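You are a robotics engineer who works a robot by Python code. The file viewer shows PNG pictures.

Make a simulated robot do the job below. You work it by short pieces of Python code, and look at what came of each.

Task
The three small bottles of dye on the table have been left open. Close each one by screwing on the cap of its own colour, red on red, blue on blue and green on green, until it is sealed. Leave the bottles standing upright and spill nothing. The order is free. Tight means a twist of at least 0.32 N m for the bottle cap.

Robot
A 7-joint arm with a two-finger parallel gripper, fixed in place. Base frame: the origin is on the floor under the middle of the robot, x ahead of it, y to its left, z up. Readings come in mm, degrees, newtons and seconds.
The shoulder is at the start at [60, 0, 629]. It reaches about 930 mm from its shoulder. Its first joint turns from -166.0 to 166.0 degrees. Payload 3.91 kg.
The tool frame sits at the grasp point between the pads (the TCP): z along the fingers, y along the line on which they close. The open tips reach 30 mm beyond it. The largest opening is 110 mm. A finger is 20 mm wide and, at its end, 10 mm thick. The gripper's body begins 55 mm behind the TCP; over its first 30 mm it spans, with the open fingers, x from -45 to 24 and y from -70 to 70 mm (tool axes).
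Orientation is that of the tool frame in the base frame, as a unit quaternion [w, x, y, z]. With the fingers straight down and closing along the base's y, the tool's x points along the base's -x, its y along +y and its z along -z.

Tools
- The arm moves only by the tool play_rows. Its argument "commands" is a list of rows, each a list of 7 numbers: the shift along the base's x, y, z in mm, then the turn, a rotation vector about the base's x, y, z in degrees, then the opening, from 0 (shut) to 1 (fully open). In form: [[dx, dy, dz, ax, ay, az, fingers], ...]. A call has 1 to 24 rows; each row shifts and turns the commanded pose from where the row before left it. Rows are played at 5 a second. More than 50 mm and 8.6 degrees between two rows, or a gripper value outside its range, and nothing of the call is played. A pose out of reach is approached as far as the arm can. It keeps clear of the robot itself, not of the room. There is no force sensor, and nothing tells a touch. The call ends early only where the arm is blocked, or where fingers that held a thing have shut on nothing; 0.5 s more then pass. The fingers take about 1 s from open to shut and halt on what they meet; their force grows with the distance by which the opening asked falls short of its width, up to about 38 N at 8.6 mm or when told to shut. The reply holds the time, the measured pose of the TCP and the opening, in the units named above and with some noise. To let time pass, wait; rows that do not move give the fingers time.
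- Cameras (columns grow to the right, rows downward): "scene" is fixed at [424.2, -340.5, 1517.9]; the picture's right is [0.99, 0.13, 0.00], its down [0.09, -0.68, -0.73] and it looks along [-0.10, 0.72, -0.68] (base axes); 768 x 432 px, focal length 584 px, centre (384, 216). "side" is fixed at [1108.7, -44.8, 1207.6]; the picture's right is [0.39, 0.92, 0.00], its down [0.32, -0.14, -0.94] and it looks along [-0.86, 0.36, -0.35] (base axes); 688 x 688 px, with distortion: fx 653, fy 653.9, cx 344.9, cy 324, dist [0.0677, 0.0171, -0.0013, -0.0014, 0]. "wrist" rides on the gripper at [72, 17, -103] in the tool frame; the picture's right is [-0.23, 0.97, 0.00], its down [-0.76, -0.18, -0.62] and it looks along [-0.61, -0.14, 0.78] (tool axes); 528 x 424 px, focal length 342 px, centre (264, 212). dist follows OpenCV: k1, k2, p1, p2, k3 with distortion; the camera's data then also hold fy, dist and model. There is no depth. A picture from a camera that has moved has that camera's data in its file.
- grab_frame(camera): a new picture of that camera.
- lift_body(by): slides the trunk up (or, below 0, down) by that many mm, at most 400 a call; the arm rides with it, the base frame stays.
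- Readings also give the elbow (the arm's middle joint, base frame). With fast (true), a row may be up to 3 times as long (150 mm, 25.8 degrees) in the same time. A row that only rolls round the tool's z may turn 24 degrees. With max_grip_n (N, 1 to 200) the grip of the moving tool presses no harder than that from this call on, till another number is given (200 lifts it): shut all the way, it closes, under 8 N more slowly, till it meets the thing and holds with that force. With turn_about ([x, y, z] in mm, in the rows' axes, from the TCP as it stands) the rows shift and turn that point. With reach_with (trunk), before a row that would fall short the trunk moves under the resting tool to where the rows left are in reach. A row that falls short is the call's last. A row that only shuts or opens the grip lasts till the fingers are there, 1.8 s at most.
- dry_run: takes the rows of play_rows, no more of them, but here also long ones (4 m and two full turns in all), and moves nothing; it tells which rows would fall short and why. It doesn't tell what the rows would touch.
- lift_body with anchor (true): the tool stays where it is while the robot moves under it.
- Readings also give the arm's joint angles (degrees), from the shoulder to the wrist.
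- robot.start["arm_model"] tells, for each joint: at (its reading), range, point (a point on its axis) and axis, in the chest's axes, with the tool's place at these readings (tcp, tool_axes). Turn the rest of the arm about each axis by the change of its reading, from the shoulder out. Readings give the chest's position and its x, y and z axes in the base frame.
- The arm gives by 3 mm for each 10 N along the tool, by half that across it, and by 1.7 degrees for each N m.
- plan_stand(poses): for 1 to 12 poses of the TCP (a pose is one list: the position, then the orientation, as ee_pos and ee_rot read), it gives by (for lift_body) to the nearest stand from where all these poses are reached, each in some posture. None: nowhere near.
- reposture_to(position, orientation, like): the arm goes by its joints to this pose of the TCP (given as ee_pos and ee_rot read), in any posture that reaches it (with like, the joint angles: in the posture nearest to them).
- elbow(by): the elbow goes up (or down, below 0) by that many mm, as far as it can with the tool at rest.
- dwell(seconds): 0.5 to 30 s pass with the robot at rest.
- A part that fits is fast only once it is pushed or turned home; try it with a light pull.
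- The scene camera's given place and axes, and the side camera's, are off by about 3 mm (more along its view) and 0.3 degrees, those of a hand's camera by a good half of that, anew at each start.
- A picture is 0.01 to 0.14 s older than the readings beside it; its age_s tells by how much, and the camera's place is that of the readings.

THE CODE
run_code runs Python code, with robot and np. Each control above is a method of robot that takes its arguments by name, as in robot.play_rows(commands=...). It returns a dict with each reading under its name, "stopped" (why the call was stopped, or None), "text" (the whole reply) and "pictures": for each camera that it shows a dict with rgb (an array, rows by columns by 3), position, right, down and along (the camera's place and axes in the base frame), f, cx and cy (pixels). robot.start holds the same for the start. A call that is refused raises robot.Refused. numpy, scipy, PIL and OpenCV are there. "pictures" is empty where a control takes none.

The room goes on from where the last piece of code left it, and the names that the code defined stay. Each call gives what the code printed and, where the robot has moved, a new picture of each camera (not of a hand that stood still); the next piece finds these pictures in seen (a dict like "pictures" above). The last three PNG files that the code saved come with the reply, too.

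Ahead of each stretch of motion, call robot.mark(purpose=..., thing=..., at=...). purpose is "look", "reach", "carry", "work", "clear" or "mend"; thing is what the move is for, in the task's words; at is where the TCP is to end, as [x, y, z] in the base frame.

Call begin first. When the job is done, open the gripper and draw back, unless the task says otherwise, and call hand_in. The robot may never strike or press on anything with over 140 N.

Request:
begin()

```text
The code runs in /workdir/runs/start0.
time_s: 0.0
ee_pos: [239.0, 234.4, 973.2]
ee_rot: [0.0, 0.0, 1.0, -0.001]
grip_width: 109.9
joint angles: [-72.4, -7.4, -16.0, 73.3, -2.2, 113.7, 55.6]
elbow: [65.4, -17.5, 1003.4]
trunk travel left (down, up): [-184.0, 6.0]
chest position: [-0.1, 1.2, 628.2]
chest axes: [[1.0, 0.0, -0.0003], [0.0, 1.0, -0.0019], [0.0003, 0.0019, 1.0]]
at 0 s; pictures: scene, wrist, side
```

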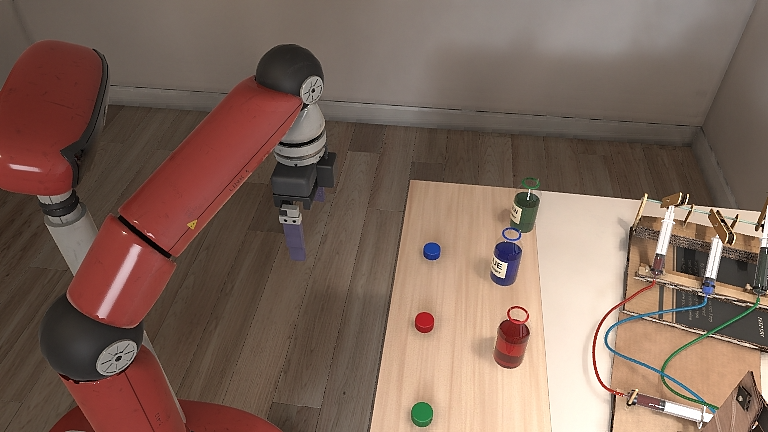

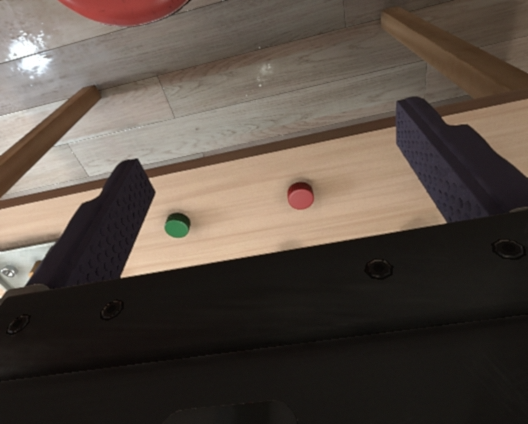

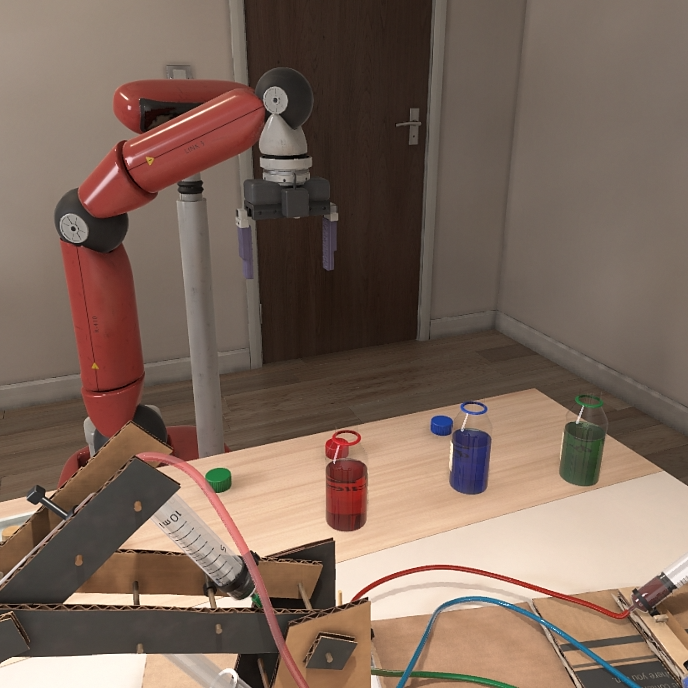

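```python
s=robot.start
for k,v in s.items():
    if k!='pictures': print(k, v)
for c,p in s['pictures'].items():
    print(c,{k:(v if k!='rgb' else v.shape) for k,v in p.items()})
from PIL import Image
import cv2
def crop(p,box,sc,name):
    im=Image.fromarray(p['rgb']).crop(box)
    im=im.resize((im.width*sc,im.height*sc),Image.BICUBIC); im.save(name)
crop(s['pictures']['scene'],(390,160,570,432),5,'a.png')
crop(s['pictures']['side'],(310,380,620,540),5,'b.png')
print([m for m in dir(robot) if not m.startswith('_')])
```

```text
stopped None
text time_s: 0.0
ee_pos: [239.0, 234.4, 973.2]
ee_rot: [0.0, 0.0, 1.0, -0.001]
grip_width: 109.9
joint angles: [-72.4, -7.4, -16.0, 73.3, -2.2, 113.7, 55.6]
elbow: [65.4, -17.5, 1003.4]
trunk travel left (down, up): [-184.0, 6.0]
chest position: [-0.1, 1.2, 628.2]
chest axes: [[1.0, 0.0, -0.0003], [0.0, 1.0, -0.0019], [0.0003, 0.0019, 1.0]]
time_s 0.0
ee_pos [239.0, 234.4, 973.2]
ee_rot [0.0, 0.0, 1.0, -0.001]
grip_width 109.9
joint angles [-72.4, -7.4, -16.0, 73.3, -2.2, 113.7, 55.6]
elbow [65.4, -17.5, 1003.4]
trunk travel left (down, up) [-184.0, 6.0]
chest position [-0.1, 1.2, 628.2]
chest axes [[1.0, 0.0, -0.0003], [0.0, 1.0, -0.0019], [0.0003, 0.0019, 1.0]]
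arm_model {'at': [-72.41, -7.43, -16.04, 73.34, -2.22, 113.75, 55.6], 'range': [[-164.0, 164.0], [-84.0, 118.0], [-147.0, 147.0], [2.0, 147.0], [-164.0, 164.0], [-115.0, 115.0], [-172.0, 172.0]], 'point': [[59.9, -0.9, -167.3], [59.8, -1.2, 0.2], [55.4, -15.2, 111.6], [66.1, -16.7, 376.2], [115.8, 53.2, 455.7], [237.3, 230.4, 550.8], [237.3, 230.6, 480.8]], 'axis': [[0.0003, 0.0019, -1.0], [-0.9532, 0.3022, 0.0003], [-0.0393, -0.1251, 0.9914], [-0.8333, 0.5516, 0.0365], [0.517, 0.7542, 0.4048], [-0.8251, 0.565, 0.0011], [0.0004, 0.0025, -1.0]], 'slides': [False, False, False, False, False, False, False], 'tcp': [237.4, 231.0, 345.8], 'tool_axes': [[-1.0, 0.0001, -0.0004], [0.0001, 1.0, 0.0025], [0.0004, 0.0025, -1.0]]}
scene {'position': array([ 424.2, -340.5, 1517.9]), 'right': array([0.9909, 0.1347, 0.    ]), 'down': array([ 0.0919, -0.6765, -0.7307]), 'along': array([-0.0984,  0.724 , -0.6827]), 'f': 583.9, 'cx': 384.0, 'cy': 216.0, 'age_s': 0.097, 'rgb': (432, 768, 3)}
wrist {'position': array([ 164.6,  252.6, 1076.4]), 'right': array([2.286e-01, 9.735e-01, 5.000e-04]), 'down': array([ 0.762 , -0.1793,  0.6222]), 'along': array([ 0.6059, -0.1419, -0.7828]), 'f': 342.5, 'cx': 264.0, 'cy': 212.0, 'age_s': 0.027, 'rgb': (424, 528, 3)}
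side {'position': array([1108.7,  -44.8, 1207.6]), 'right': array([0.3875, 0.9219, 0.    ]), 'down': array([ 0.3229, -0.1357, -0.9367]), 'along': array([-0.8635,  0.3629, -0.3502]), 'f': 653.0, 'cx': 344.9, 'cy': 324.0, 'fy': 653.9, 'dist': array([ 0.0677,  0.0171, -0.0013, -0.0014,  0.    ]), 'model': 'radial', 'age_s': 0.101, 'rgb': (688, 688, 3)}
['Refused', 'start']
at 0 s; pictures: a.png, b.png
```

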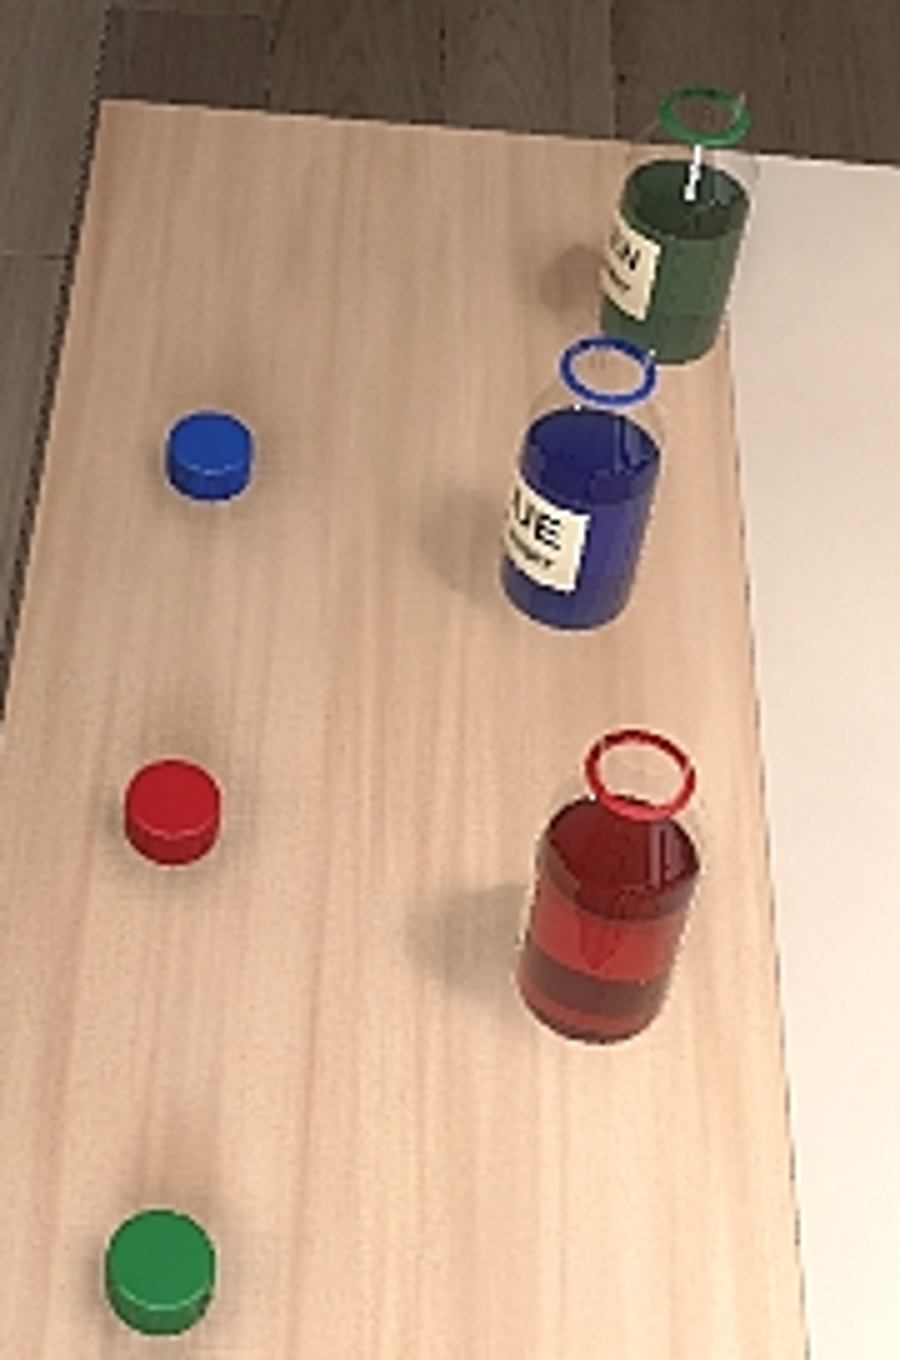

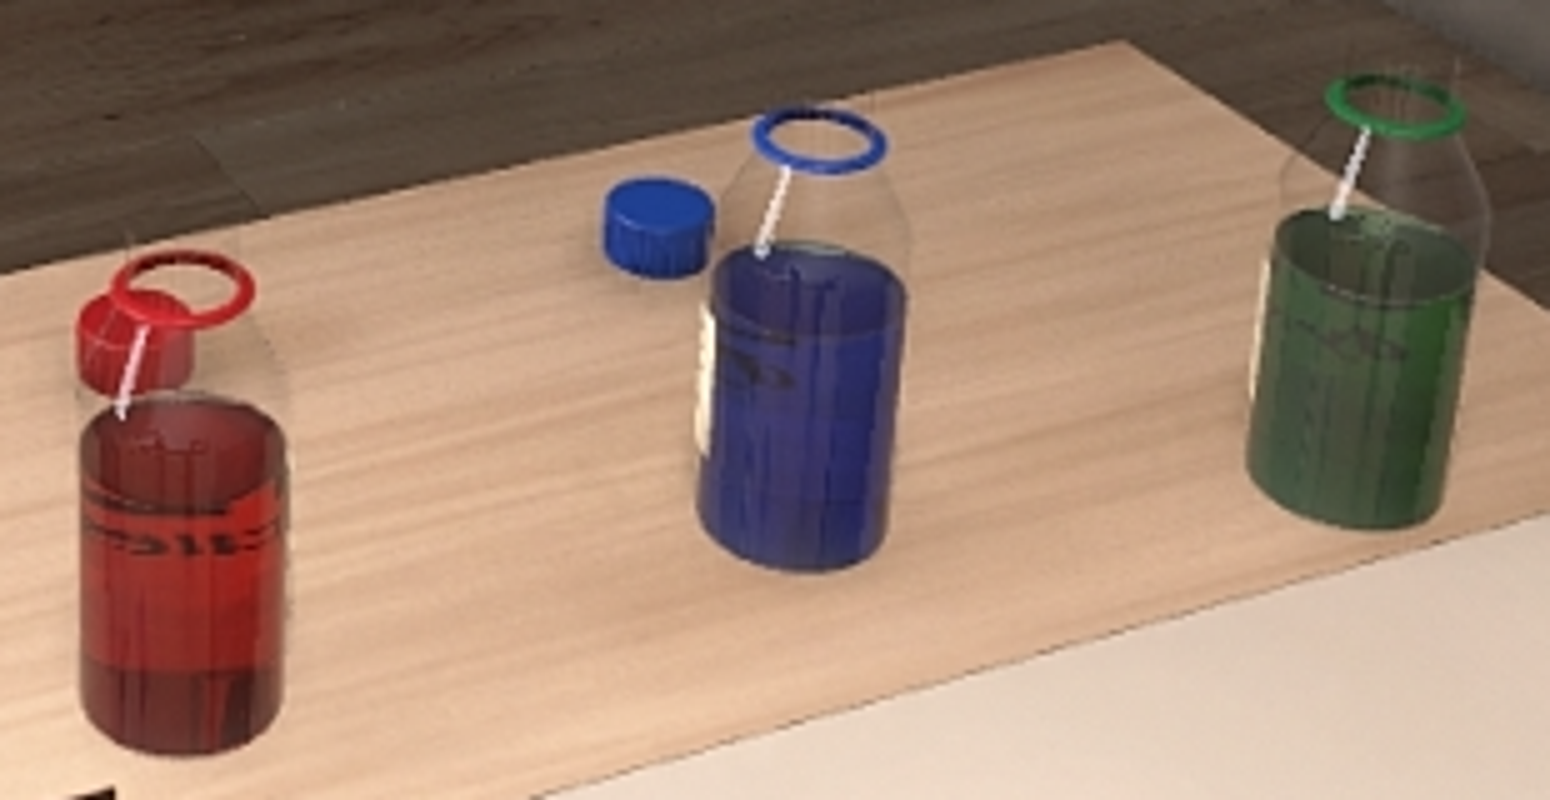

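```python
from scipy.spatial.transform import Rotation as Rot
from scipy.optimize import least_squares
def K(p):
    return np.array([[p['f'],0,p['cx']],[0,p.get('fy',p['f']),p['cy']],[0,0,1.]])
def RC(p): return np.array([p['right'],p['down'],p['along']],float)
def proj(p,X):
    X=np.atleast_2d(np.array(X,float)); c=(X-p['position'])@RC(p).T
    x=c[:,0]/c[:,2]; y=c[:,1]/c[:,2]
    if 'dist' in p:
        k1,k2,p1,p2,k3=p['dist']; r=x*x+y*y; f=1+k1*r+k2*r*r+k3*r**3
        x,y=x*f+2*p1*x*y+p2*(r+2*x*x), y*f+p1*(r+2*y*y)+2*p2*x*y
    return np.c_[p['f']*x+p['cx'],p.get('fy',p['f'])*y+p['cy']]
def ray(p,uv):
    n=cv2.undistortPoints(np.array([[uv]],float),K(p),np.array(p.get('dist',np.zeros(5)),float))[0,0]
    d=RC(p).T@np.array([n[0],n[1],1]); return np.array(p['position'],float),d/np.linalg.norm(d)
def tri(obs):
    A=np.zeros((3,3));b=np.zeros(3)
    for p,uv in obs:
        o,d=ray(p,uv);M=np.eye(3)-np.outer(d,d);A+=M;b+=M@o
    X=np.linalg.solve(A,b)
    return X,[np.round(proj(p,X)[0]-uv,1) for p,uv in obs]
def onz(p,uv,z):
    o,d=ray(p,uv); return o+d*(z-o[2])/d[2]
def avg(cam,n=12):
    fr=[robot.grab_frame(camera=cam) for i in range(n)]
    ps=[f['pictures'][cam] for f in fr]
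    p=dict(ps[-1]); p['f32']=np.mean([q['rgb'].astype(float) for q in ps],0); p['rgb']=p['f32'].round().astype(np.uint8)
    for k in ['position','right','down','along']: p[k]=np.mean([q[k] for q in ps],0)
    return p,fr[-1]
np.set_printoptions(precision=2,suppress=True,linewidth=150)
sc,f=avg('scene'); sd,f=avg('side'); wr,f=avg('wrist')
print({k:v for k,v in f.items() if k!='pictures'})
A=lambda x,y:(390+x/5,160+y/5)
B=lambda x,y:(310+x/5,380+y/5)
print('ring r',tri([(sc,A(640,774)),(sd,B(183,289))]))
print('ring b',tri([(sc,A(608,371)),(sd,B(820,139))]))
print('ring g',tri([(sc,A(704,116)),(sd,B(1396,105))]))
print('cap b',tri([(sc,A(210,441)),(sd,B(659,203))]))
print('cap r',tri([(sc,A(173,797)),(sd,B(135,317))]), tri([(sc,A(173,797)),(sd,B(135,317)),(wr,(301,198))]))
print('cap g',tri([(sc,A(161,1256)),(sd,(218.5,474.5))]),tri([(sc,A(161,1256)),(sd,(218.5,474.5)),(wr,(177,228))]))
print('corner',tri([(sc,A(103,100)),(sd,B(1124,41))]))
crop(sc,(480,165,560,375),7,'a.png')
crop(sd,(310,380,620,540),5,'b.png')
crop(wr,(140,160,340,260),6,'c.png')
```

```text
{'stopped': None, 'text': 'taken', 'taken': ''}
ring r (array([544.4 , 193.39, 847.77]), [array([ 0. , -0.9]), array([-0.9,  0.9])])
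ring b (array([539.32, 356.88, 847.9 ]), [array([ 0.1, -0.8]), array([-0.7,  0.8])])
ring g (array([576.45, 492.06, 848.09]), [array([ 0.1, -0.6]), array([-0.6,  0.7])])
cap b (array([411.71, 394.8 , 757.94]), [array([ 0.1, -0.7]), array([-0.7,  0.7])])
cap r (array([411.7 , 235.67, 757.91]), [array([ 0., -1.]), array([-0.9,  0.9])]) (array([407.89, 239.38, 752.83]), [array([-2.3, -1.2]), array([0.6, 2.3]), array([-0.8,  2.5])])
cap g (array([421.61,  76.78, 757.75]), [array([-0.1, -1.2]), array([-1.1,  0.9])]) (array([418.38,  79.31, 752.66]), [array([-2.3, -1.3]), array([0.7, 2.6]), array([-0.9,  2.3])])
corner (array([352.52, 601.45, 742.14]), [array([ 0.2, -0.9]), array([-0.8,  0.9])])
at 0 s; pictures: a.png, b.png, c.png
```

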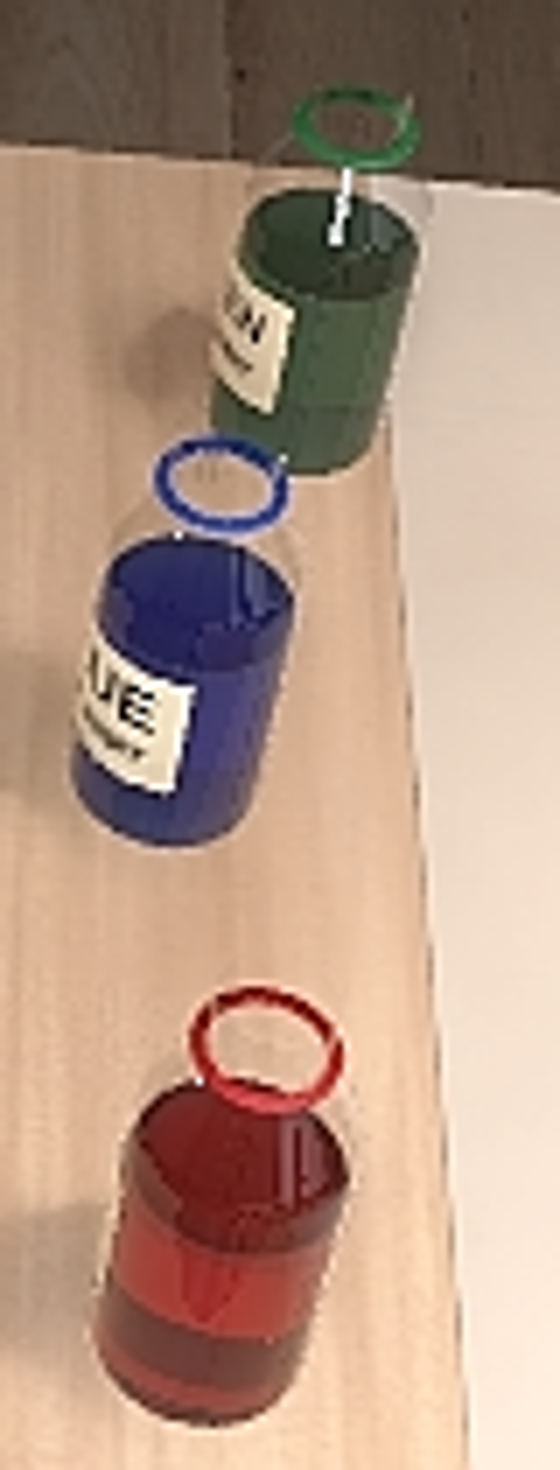

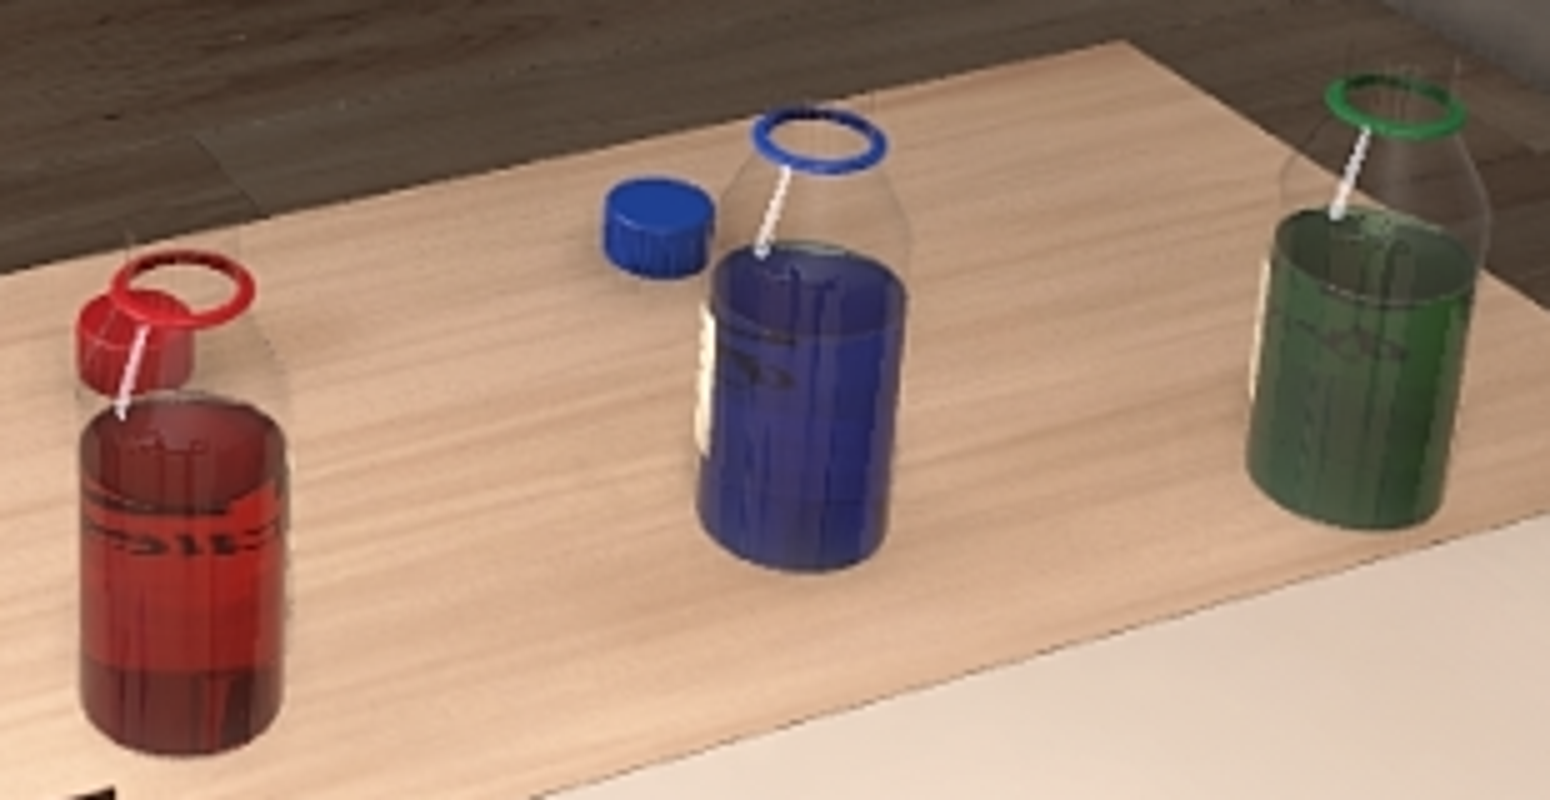

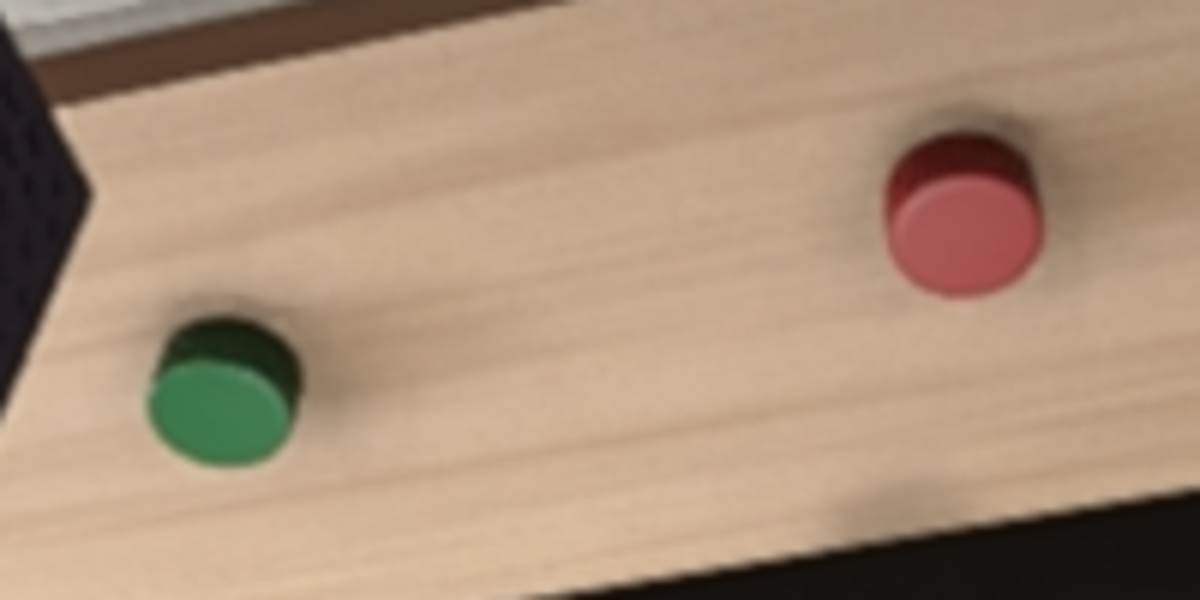

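```python
def q2R(q): return Rot.from_quat([q[1],q[2],q[3],q[0]])
def R2q(R):
    x,y,z,w=R.as_quat(); return [float(w),float(x),float(y),float(z)]
R0=q2R([0,0,1,0])
for name,xy in dict(r=(541,196),b=(536,359),g=(573,494)).items():
    for z in (875,885,895,905):
        try:
            r=robot.plan_stand(poses=[[xy[0],xy[1],z,0,0,1,0]]); print(name,z,r['text'])
        except Exception as e: print(name,z,e)
p0=np.array(s['ee_pos'])
for z in (880,890,900):
    d=np.array([541,196,z])-p0
    r=robot.dry_run(commands=[[*d,0,0,0,1]]); print(z,r)
```

```text
r 875 by: None
r 885 by: None
r 895 by: None
r 905 by: None
b 875 by: None
b 885 by: None
b 895 by: None
b 905 by: None
g 875 by: None
g 885 by: None
g 895 by: None
g 905 by: None
880 {'stopped': None, 'text': 'every row is in reach', 'every row is in reach': '', 'pictures': {}}
890 {'stopped': None, 'text': 'every row is in reach', 'every row is in reach': '', 'pictures': {}}
900 {'stopped': None, 'text': 'every row is in reach', 'every row is in reach': '', 'pictures': {}}
at 0 s; pictures: scene, wrist, side
```

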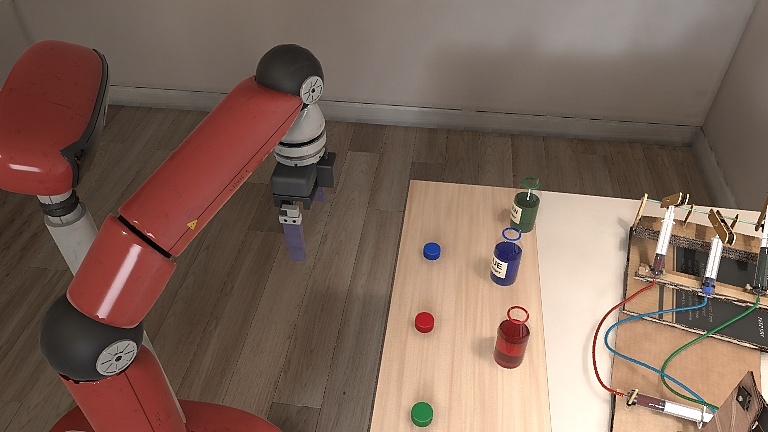

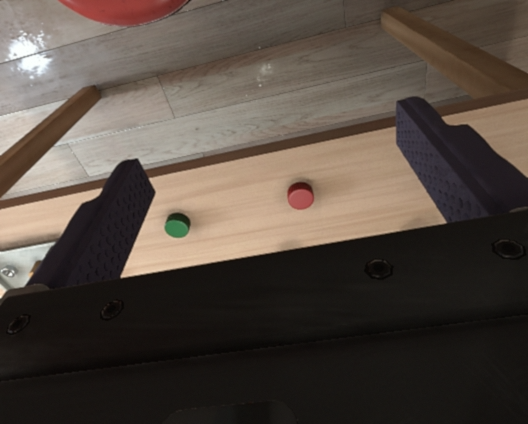

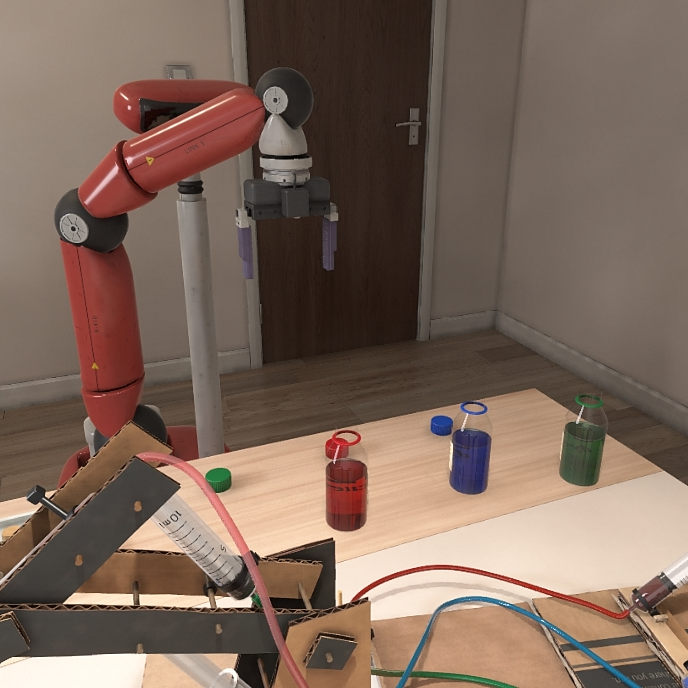

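```python
sd,f=avg('side',40); sc,f=avg('scene',40)
crop(sd,(220,160,350,290),8,'a.png')
crop(sc,(260,140,350,270),8,'b.png')
def enh(p,box,k,g=3):
    a=p['f32'][box[1]:box[3],box[0]:box[2]]
    m=np.median(a.reshape(-1,3),0); a=np.clip((a-m)*g+128,0,255).astype(np.uint8)
    return cv2.resize(a,None,fx=k,fy=k,interpolation=cv2.INTER_CUBIC)
Image.fromarray(np.hstack([enh(sd,(320,410,375,470),10),enh(sd,(447,380,502,440),10),enh(sd,(562,375,617,435),10,6)])).save('c.png')
```

```text
at 0 s; pictures: a.png, b.png, c.png
```

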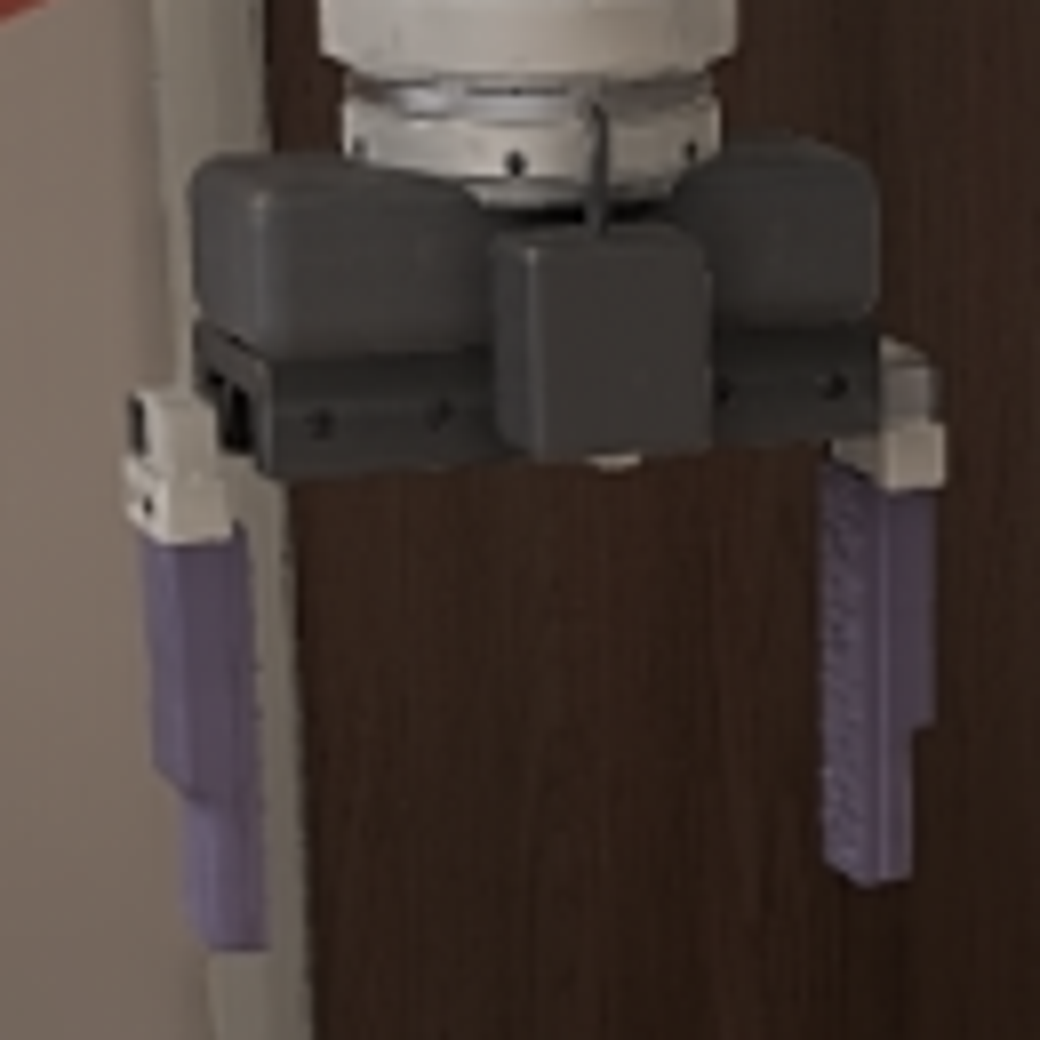

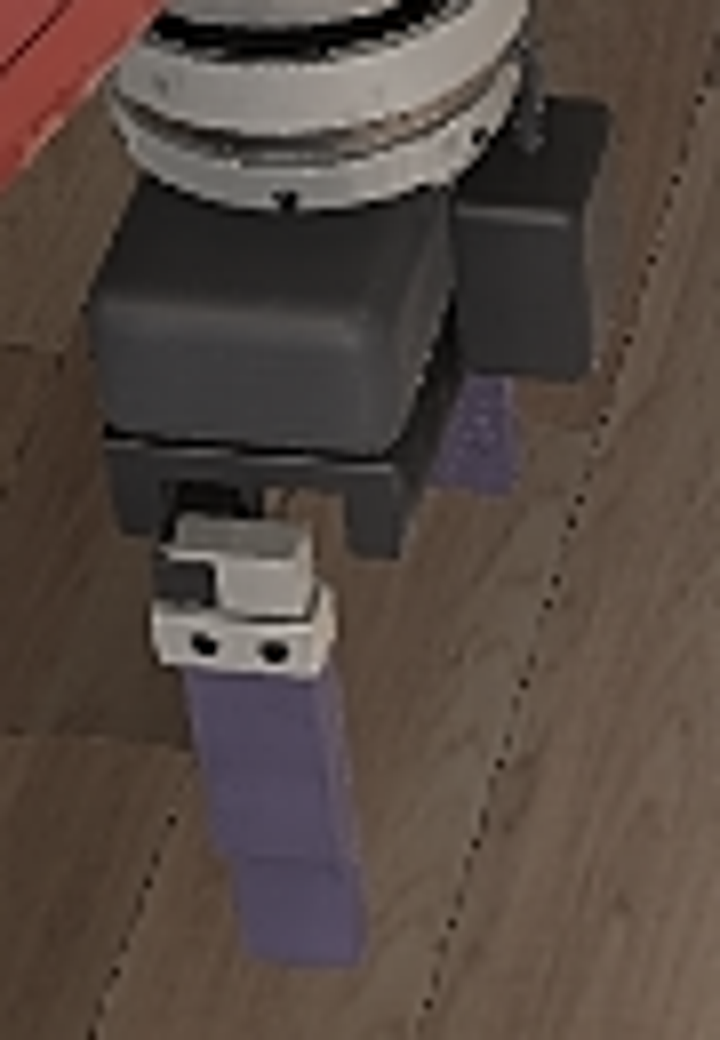

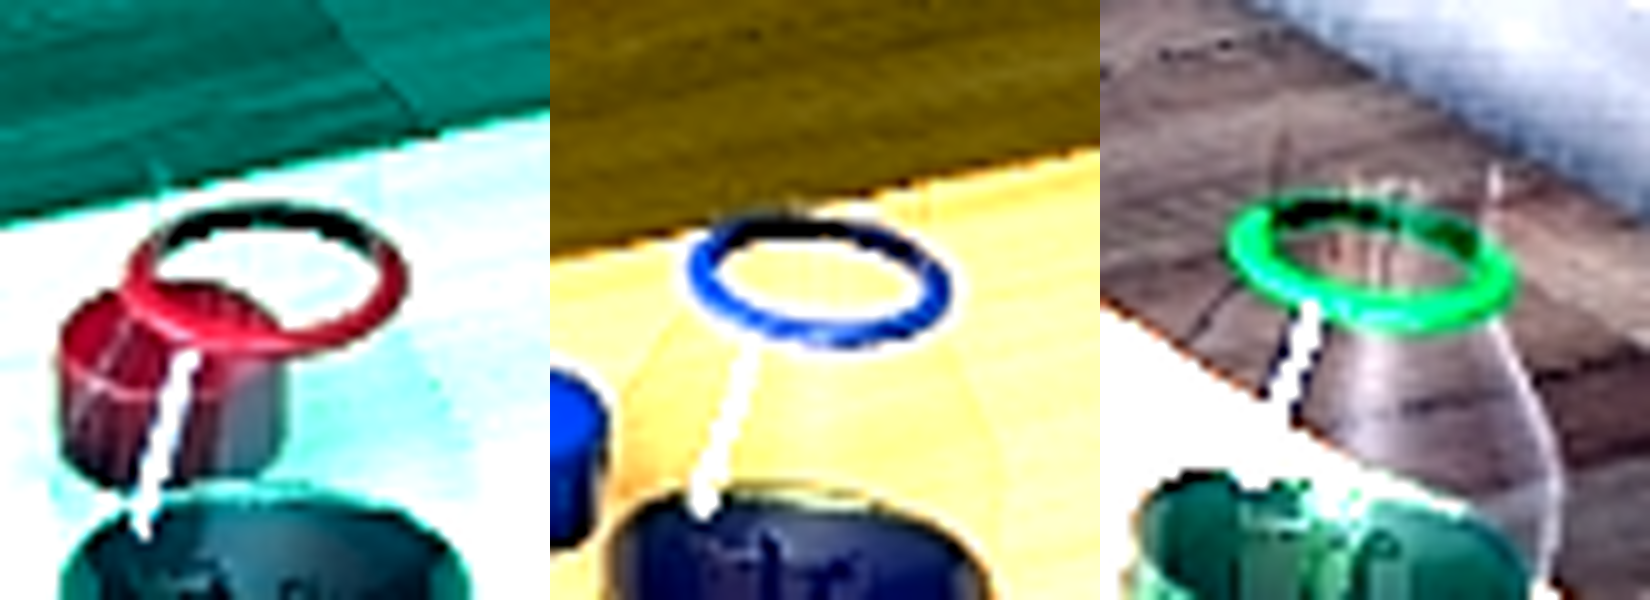

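```python
def overlay(p,box,k,segs,name=None,col=(0,255,255),off=0.0):
    a=cv2.resize(p['rgb'][box[1]:box[3],box[0]:box[2]],None,fx=k,fy=k,interpolation=cv2.INTER_CUBIC).copy()
    for S in segs:
        uv=(proj(p,S)+off-np.array(box[:2]))*k
        cv2.polylines(a,[np.round(uv*16).astype(np.int32)],False,col,1,cv2.LINE_AA,4)
    if name: Image.fromarray(a).save(name)
    return a
def fingers(pos,R,w):
    out=[]
    for sg in (1,-1):
        for y in (w/2,w/2+10):
            out.append(np.array(pos)+R.apply([[10,sg*y,0],[10,sg*y,30],[-10,sg*y,30],[-10,sg*y,0]]))
    return out
Rs=q2R(s['ee_rot'])
F=fingers(s['ee_pos'],Rs,110)
a=overlay(sd,(225,230,345,290),10,F); b=overlay(sc,(245,190,365,270),10,F)
Image.fromarray(np.vstack([a,b])).save('a.png')
overlay(wr,(0,60,528,330),3,F,'b.png')
am=s['arm_model']
def FK(q):
    Rt=np.eye(3); t=np.zeros(3); pts=[]
    for i in range(7):
        ax=np.array(am['axis'][i]); ax/=np.linalg.norm(ax); pt=np.array(am['point'][i])
        pts.append(Rt@pt+t)
        Ri=Rot.from_rotvec(ax*np.radians(q[i]-am['at'][i])).as_matrix()
        t=t+Rt@(pt-Ri@pt); Rt=Rt@Ri
    C=np.array(s['chest axes']).T; c=np.array(s['chest position'])
    return c+C@(Rt@np.array(am['tcp'])+t), C@Rt@np.array(am['tool_axes']).T, c+np.array(pts)@C.T
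print(FK(am['at'])[0])
for xy in [(541,196),(536,359),(573,494),(500,330),(480,320)]:
  for z in (870,880,890,900,910,920):
    d=np.array([*xy,z])-p0
    r=robot.dry_run(commands=[[*d,0,0,0,1]]); print(xy,z,r['text'])
```

```text
[237.4  232.86 973.49]
(541, 196) 870 every row is in reach
(541, 196) 880 every row is in reach
(541, 196) 890 every row is in reach
(541, 196) 900 every row is in reach
(541, 196) 910 every row is in reach
(541, 196) 920 would fall short: row 1 (row 1: joint 6 at its end (1 is at the shoulder); short by 19.0 mm and 0.0 degrees; no clear posture reaches the last pose from here; it does with the tool turned by [21.0, -21.0, 0.0] degrees about the base axes; with reach_with the robot looks for a place from which the rows are in reach)
(536, 359) 870 would fall short: row 1 (row 1: joint 6 at its end (1 is at the shoulder); short by 48.0 mm and 0.0 degrees; no clear posture reaches the last pose from here; it does with the tool turned by [21.0, -21.0, 0.0] degrees about the base axes; with reach_with the robot looks for a place from which the rows are in reach)
(536, 359) 880 would fall short: row 1 (row 1: joint 6 at its end (1 is at the shoulder); short by 60.0 mm and 0.0 degrees; no clear posture reaches the last pose from here; it does with the tool turned by [21.0, -21.0, 0.0] degrees about the base axes; with reach_with the robot looks for a place from which the rows are in reach)
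(536, 359) 890 would fall short: row 1 (row 1: joint 6 at its end (1 is at the shoulder); short by 79.0 mm and 0.0 degrees; no clear posture reaches the last pose from here; it does with the tool turned by [21.0, -21.0, 0.0] degrees about the base axes; with reach_with the robot looks for a place from which the rows are in reach)
(536, 359) 900 would fall short: row 1 (row 1: joint 6 at its end (1 is at the shoulder); short by 95.0 mm and 0.0 degrees; no clear posture reaches the last pose from here; it does with the tool turned by [21.0, -21.0, 0.0] degrees about the base axes; with reach_with the robot looks for a place from which the rows are in reach)
(536, 359) 910 would fall short: row 1 (row 1: joint 6 at its end (1 is at the shoulder); short by 114.0 mm and 0.0 degrees; no clear posture reaches the last pose from here; with reach_with the robot looks for a place from which the rows are in reach)
(536, 359) 920 would fall short: row 1 (row 1: joint 6 at its end (1 is at the shoulder); short by 129.0 mm and 0.0 degrees; no clear posture reaches the last pose from here; with reach_with the robot looks for a place from which the rows are in reach)
(573, 494) 870 would fall short: row 1 (row 1: joint 6 at its end (1 is at the shoulder); short by 213.0 mm and 0.0 degrees; no clear posture reaches the last pose from here; with reach_with the robot looks for a place from which the rows are in reach)
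(573, 494) 880 would fall short: row 1 (row 1: joint 6 at its end (1 is at the shoulder); short by 225.0 mm and 0.0 degrees; no clear posture reaches the last pose from here; with reach_with the robot looks for a place from which the rows are in reach)
(573, 494) 890 would fall short: row 1 (row 1: joint 6 at its end (1 is at the shoulder); short by 238.0 mm and 0.0 degrees; no clear posture reaches the last pose from here; with reach_with the robot looks for a place from which the rows are in reach)
(573, 494) 900 would fall short: row 1 (row 1: joint 6 at its end (1 is at the shoulder); short by 248.0 mm and 0.0 degrees; no clear posture reaches the last pose from here; with reach_with the robot looks for a place from which the rows are in reach)
(573, 494) 910 would fall short: row 1 (row 1: joint 6 at its end (1 is at the shoulder); short by 259.0 mm and 0.0 degrees; no clear posture reaches the last pose from here; with reach_with the robot looks for a place from which the rows are in reach)
(573, 494) 920 would fall short: row 1 (row 1: joint 6 at its end (1 is at the shoulder); short by 272.0 mm and 0.0 degrees; no clear posture reaches the last pose from here; with reach_with the robot looks for a place from which the rows are in reach)
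(500, 330) 870 every row is in reach
(500, 330) 880 every row is in reach
(500, 330) 890 every row is in reach
(500, 330) 900 would fall short: row 1 (row 1: joint 6 at its end (1 is at the shoulder); short by 24.0 mm and 0.0 degrees; no clear posture reaches the last pose from here; it does with the tool turned by [30.0, 0.0, 0.0] degrees about the base axes; with reach_with the robot looks for a place from which the rows are in reach)
(500, 330) 910 would fall short: row 1 (row 1: joint 6 at its end (1 is at the shoulder); short by 45.0 mm and 0.0 degrees; no clear posture reaches the last pose from here; it does with the tool turned by [21.0, -21.0, 0.0] degrees about the base axes; with reach_with the robot looks for a place from which the rows are in reach)
(500, 330) 920 would fall short: row 1 (row 1: joint 6 at its end (1 is at the shoulder); short by 66.0 mm and 0.0 degrees; no clear posture reaches the last pose from here; it does with the tool turned by [21.0, -21.0, 0.0] degrees about the base axes; with reach_with the robot looks for a place from which the rows are in reach)
(480, 320) 870 every row is in reach
(480, 320) 880 every row is in reach
(480, 320) 890 every row is in reach
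(480, 320) 900 every row is in reach
(480, 320) 910 would fall short: row 1 (row 1: joint 6 at its end (1 is at the shoulder); short by 9.0 mm and 0.0 degrees; no clear posture reaches the last pose from here; it does with the tool turned by [30.0, 0.0, 0.0] degrees about the base axes; with reach_with the robot looks for a place from which the rows are in reach)
(480, 320) 920 would fall short: row 1 (row 1: joint 6 at its end (1 is at the shoulder); short by 32.0 mm and 0.0 degrees; no clear posture reaches the last pose from here; it does with the tool turned by [30.0, 0.0, 0.0] degrees about the base axes; with reach_with the robot looks for a place from which the rows are in reach)
at 0 s; pictures: scene, wrist, side, a.png, b.png
```

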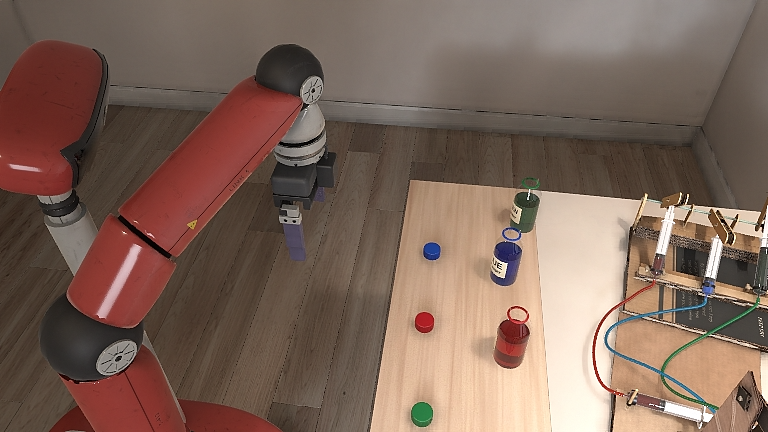

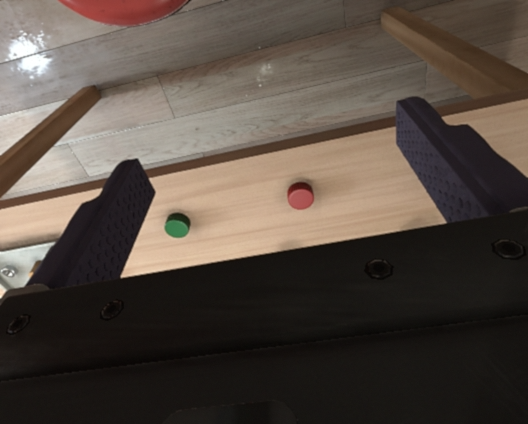

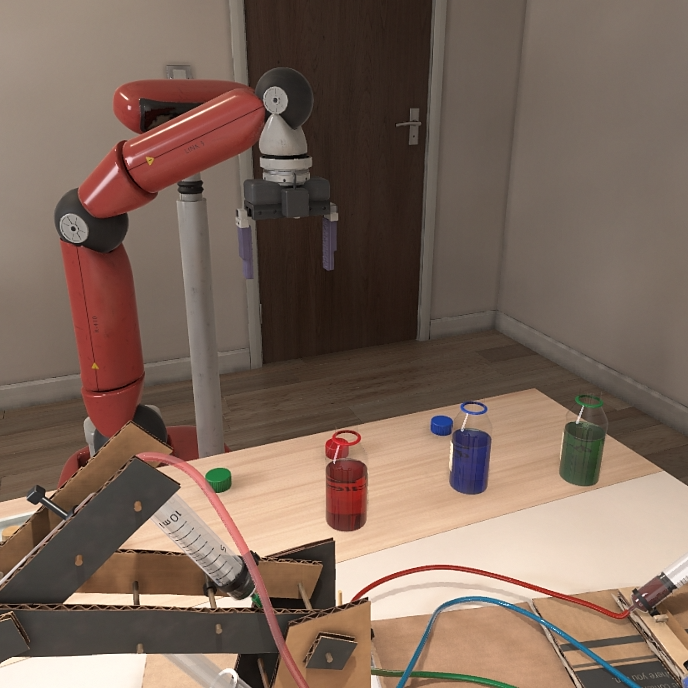

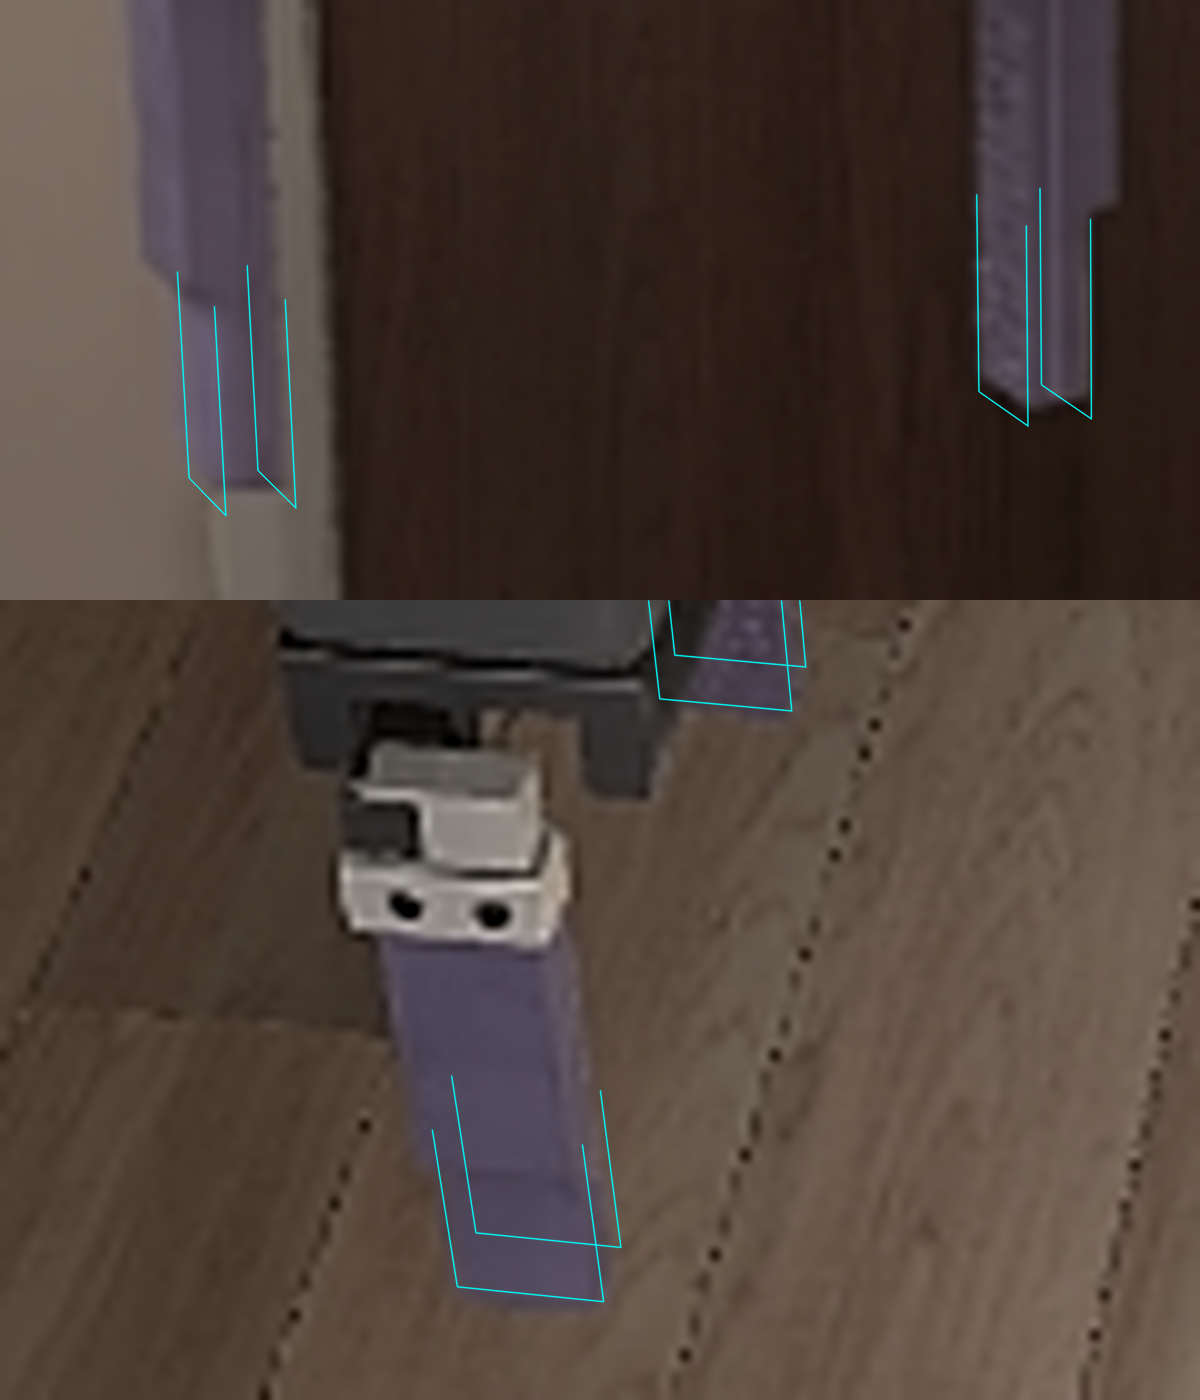

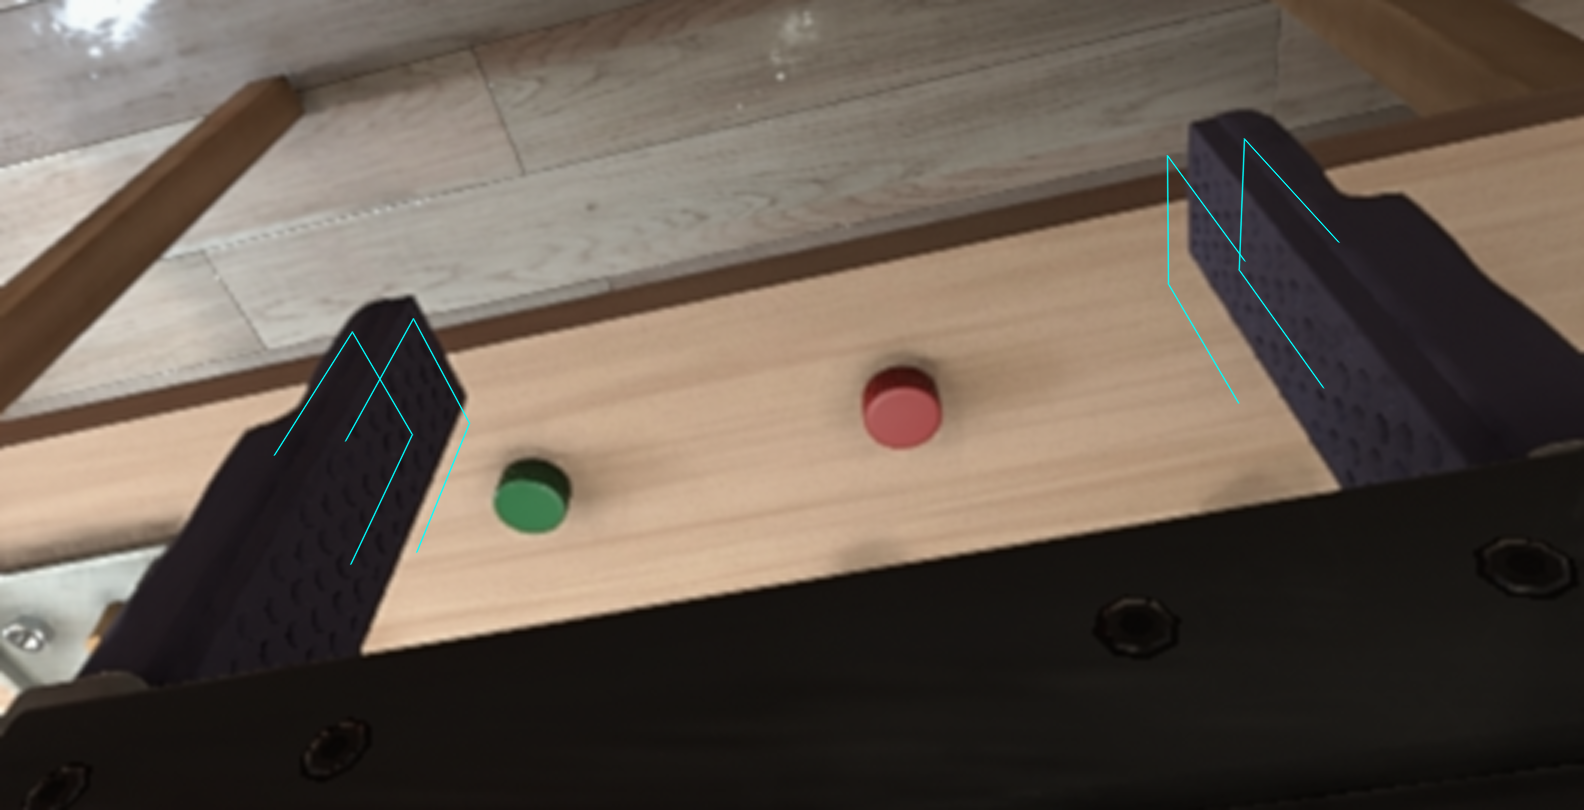

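```python
np.set_printoptions(precision=4,suppress=True,linewidth=150)
for i in range(6):
    p=robot.grab_frame(camera='wrist')['pictures']['wrist']; print(p['position'],p['right'],p['down'],p['along'],p['f'])
np.set_printoptions(precision=2,suppress=True,linewidth=150)
wr,f=avg('wrist',20)
def gam(p,box,k,g=0.6):
    a=p['f32'][box[1]:box[3],box[0]:box[2]] if 'f32' in p else p['rgb'][box[1]:box[3],box[0]:box[2]].astype(float)
    a=(255*(a/255)**g).astype(np.uint8)
    return cv2.resize(a,None,fx=k,fy=k,interpolation=cv2.INTER_CUBIC)
Image.fromarray(np.hstack([gam(wr,(50,150,170,290),7),gam(wr,(385,90,505,230),7)])).save('a.png')
```

```text
[ 164.6  252.6 1076.4] [0.2286 0.9735 0.0005] [ 0.762  -0.1793  0.6222] [ 0.6059 -0.1419 -0.7828] 342.5
[ 164.6  252.6 1076.4] [0.2286 0.9735 0.0005] [ 0.762  -0.1793  0.6222] [ 0.6059 -0.1419 -0.7828] 342.5
[ 164.6  252.6 1076.4] [0.2286 0.9735 0.0005] [ 0.762  -0.1793  0.6222] [ 0.6059 -0.1419 -0.7828] 342.5
[ 164.6  252.6 1076.4] [0.2286 0.9735 0.0005] [ 0.762  -0.1793  0.6222] [ 0.6059 -0.1419 -0.7828] 342.5
[ 164.6  252.6 1076.4] [0.2286 0.9735 0.0005] [ 0.762  -0.1793  0.6222] [ 0.6059 -0.1419 -0.7828] 342.5
[ 164.6  252.6 1076.4] [0.2286 0.9735 0.0005] [ 0.762  -0.1793  0.6222] [ 0.6059 -0.1419 -0.7828] 342.5
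at 0 s; pictures: a.png
```

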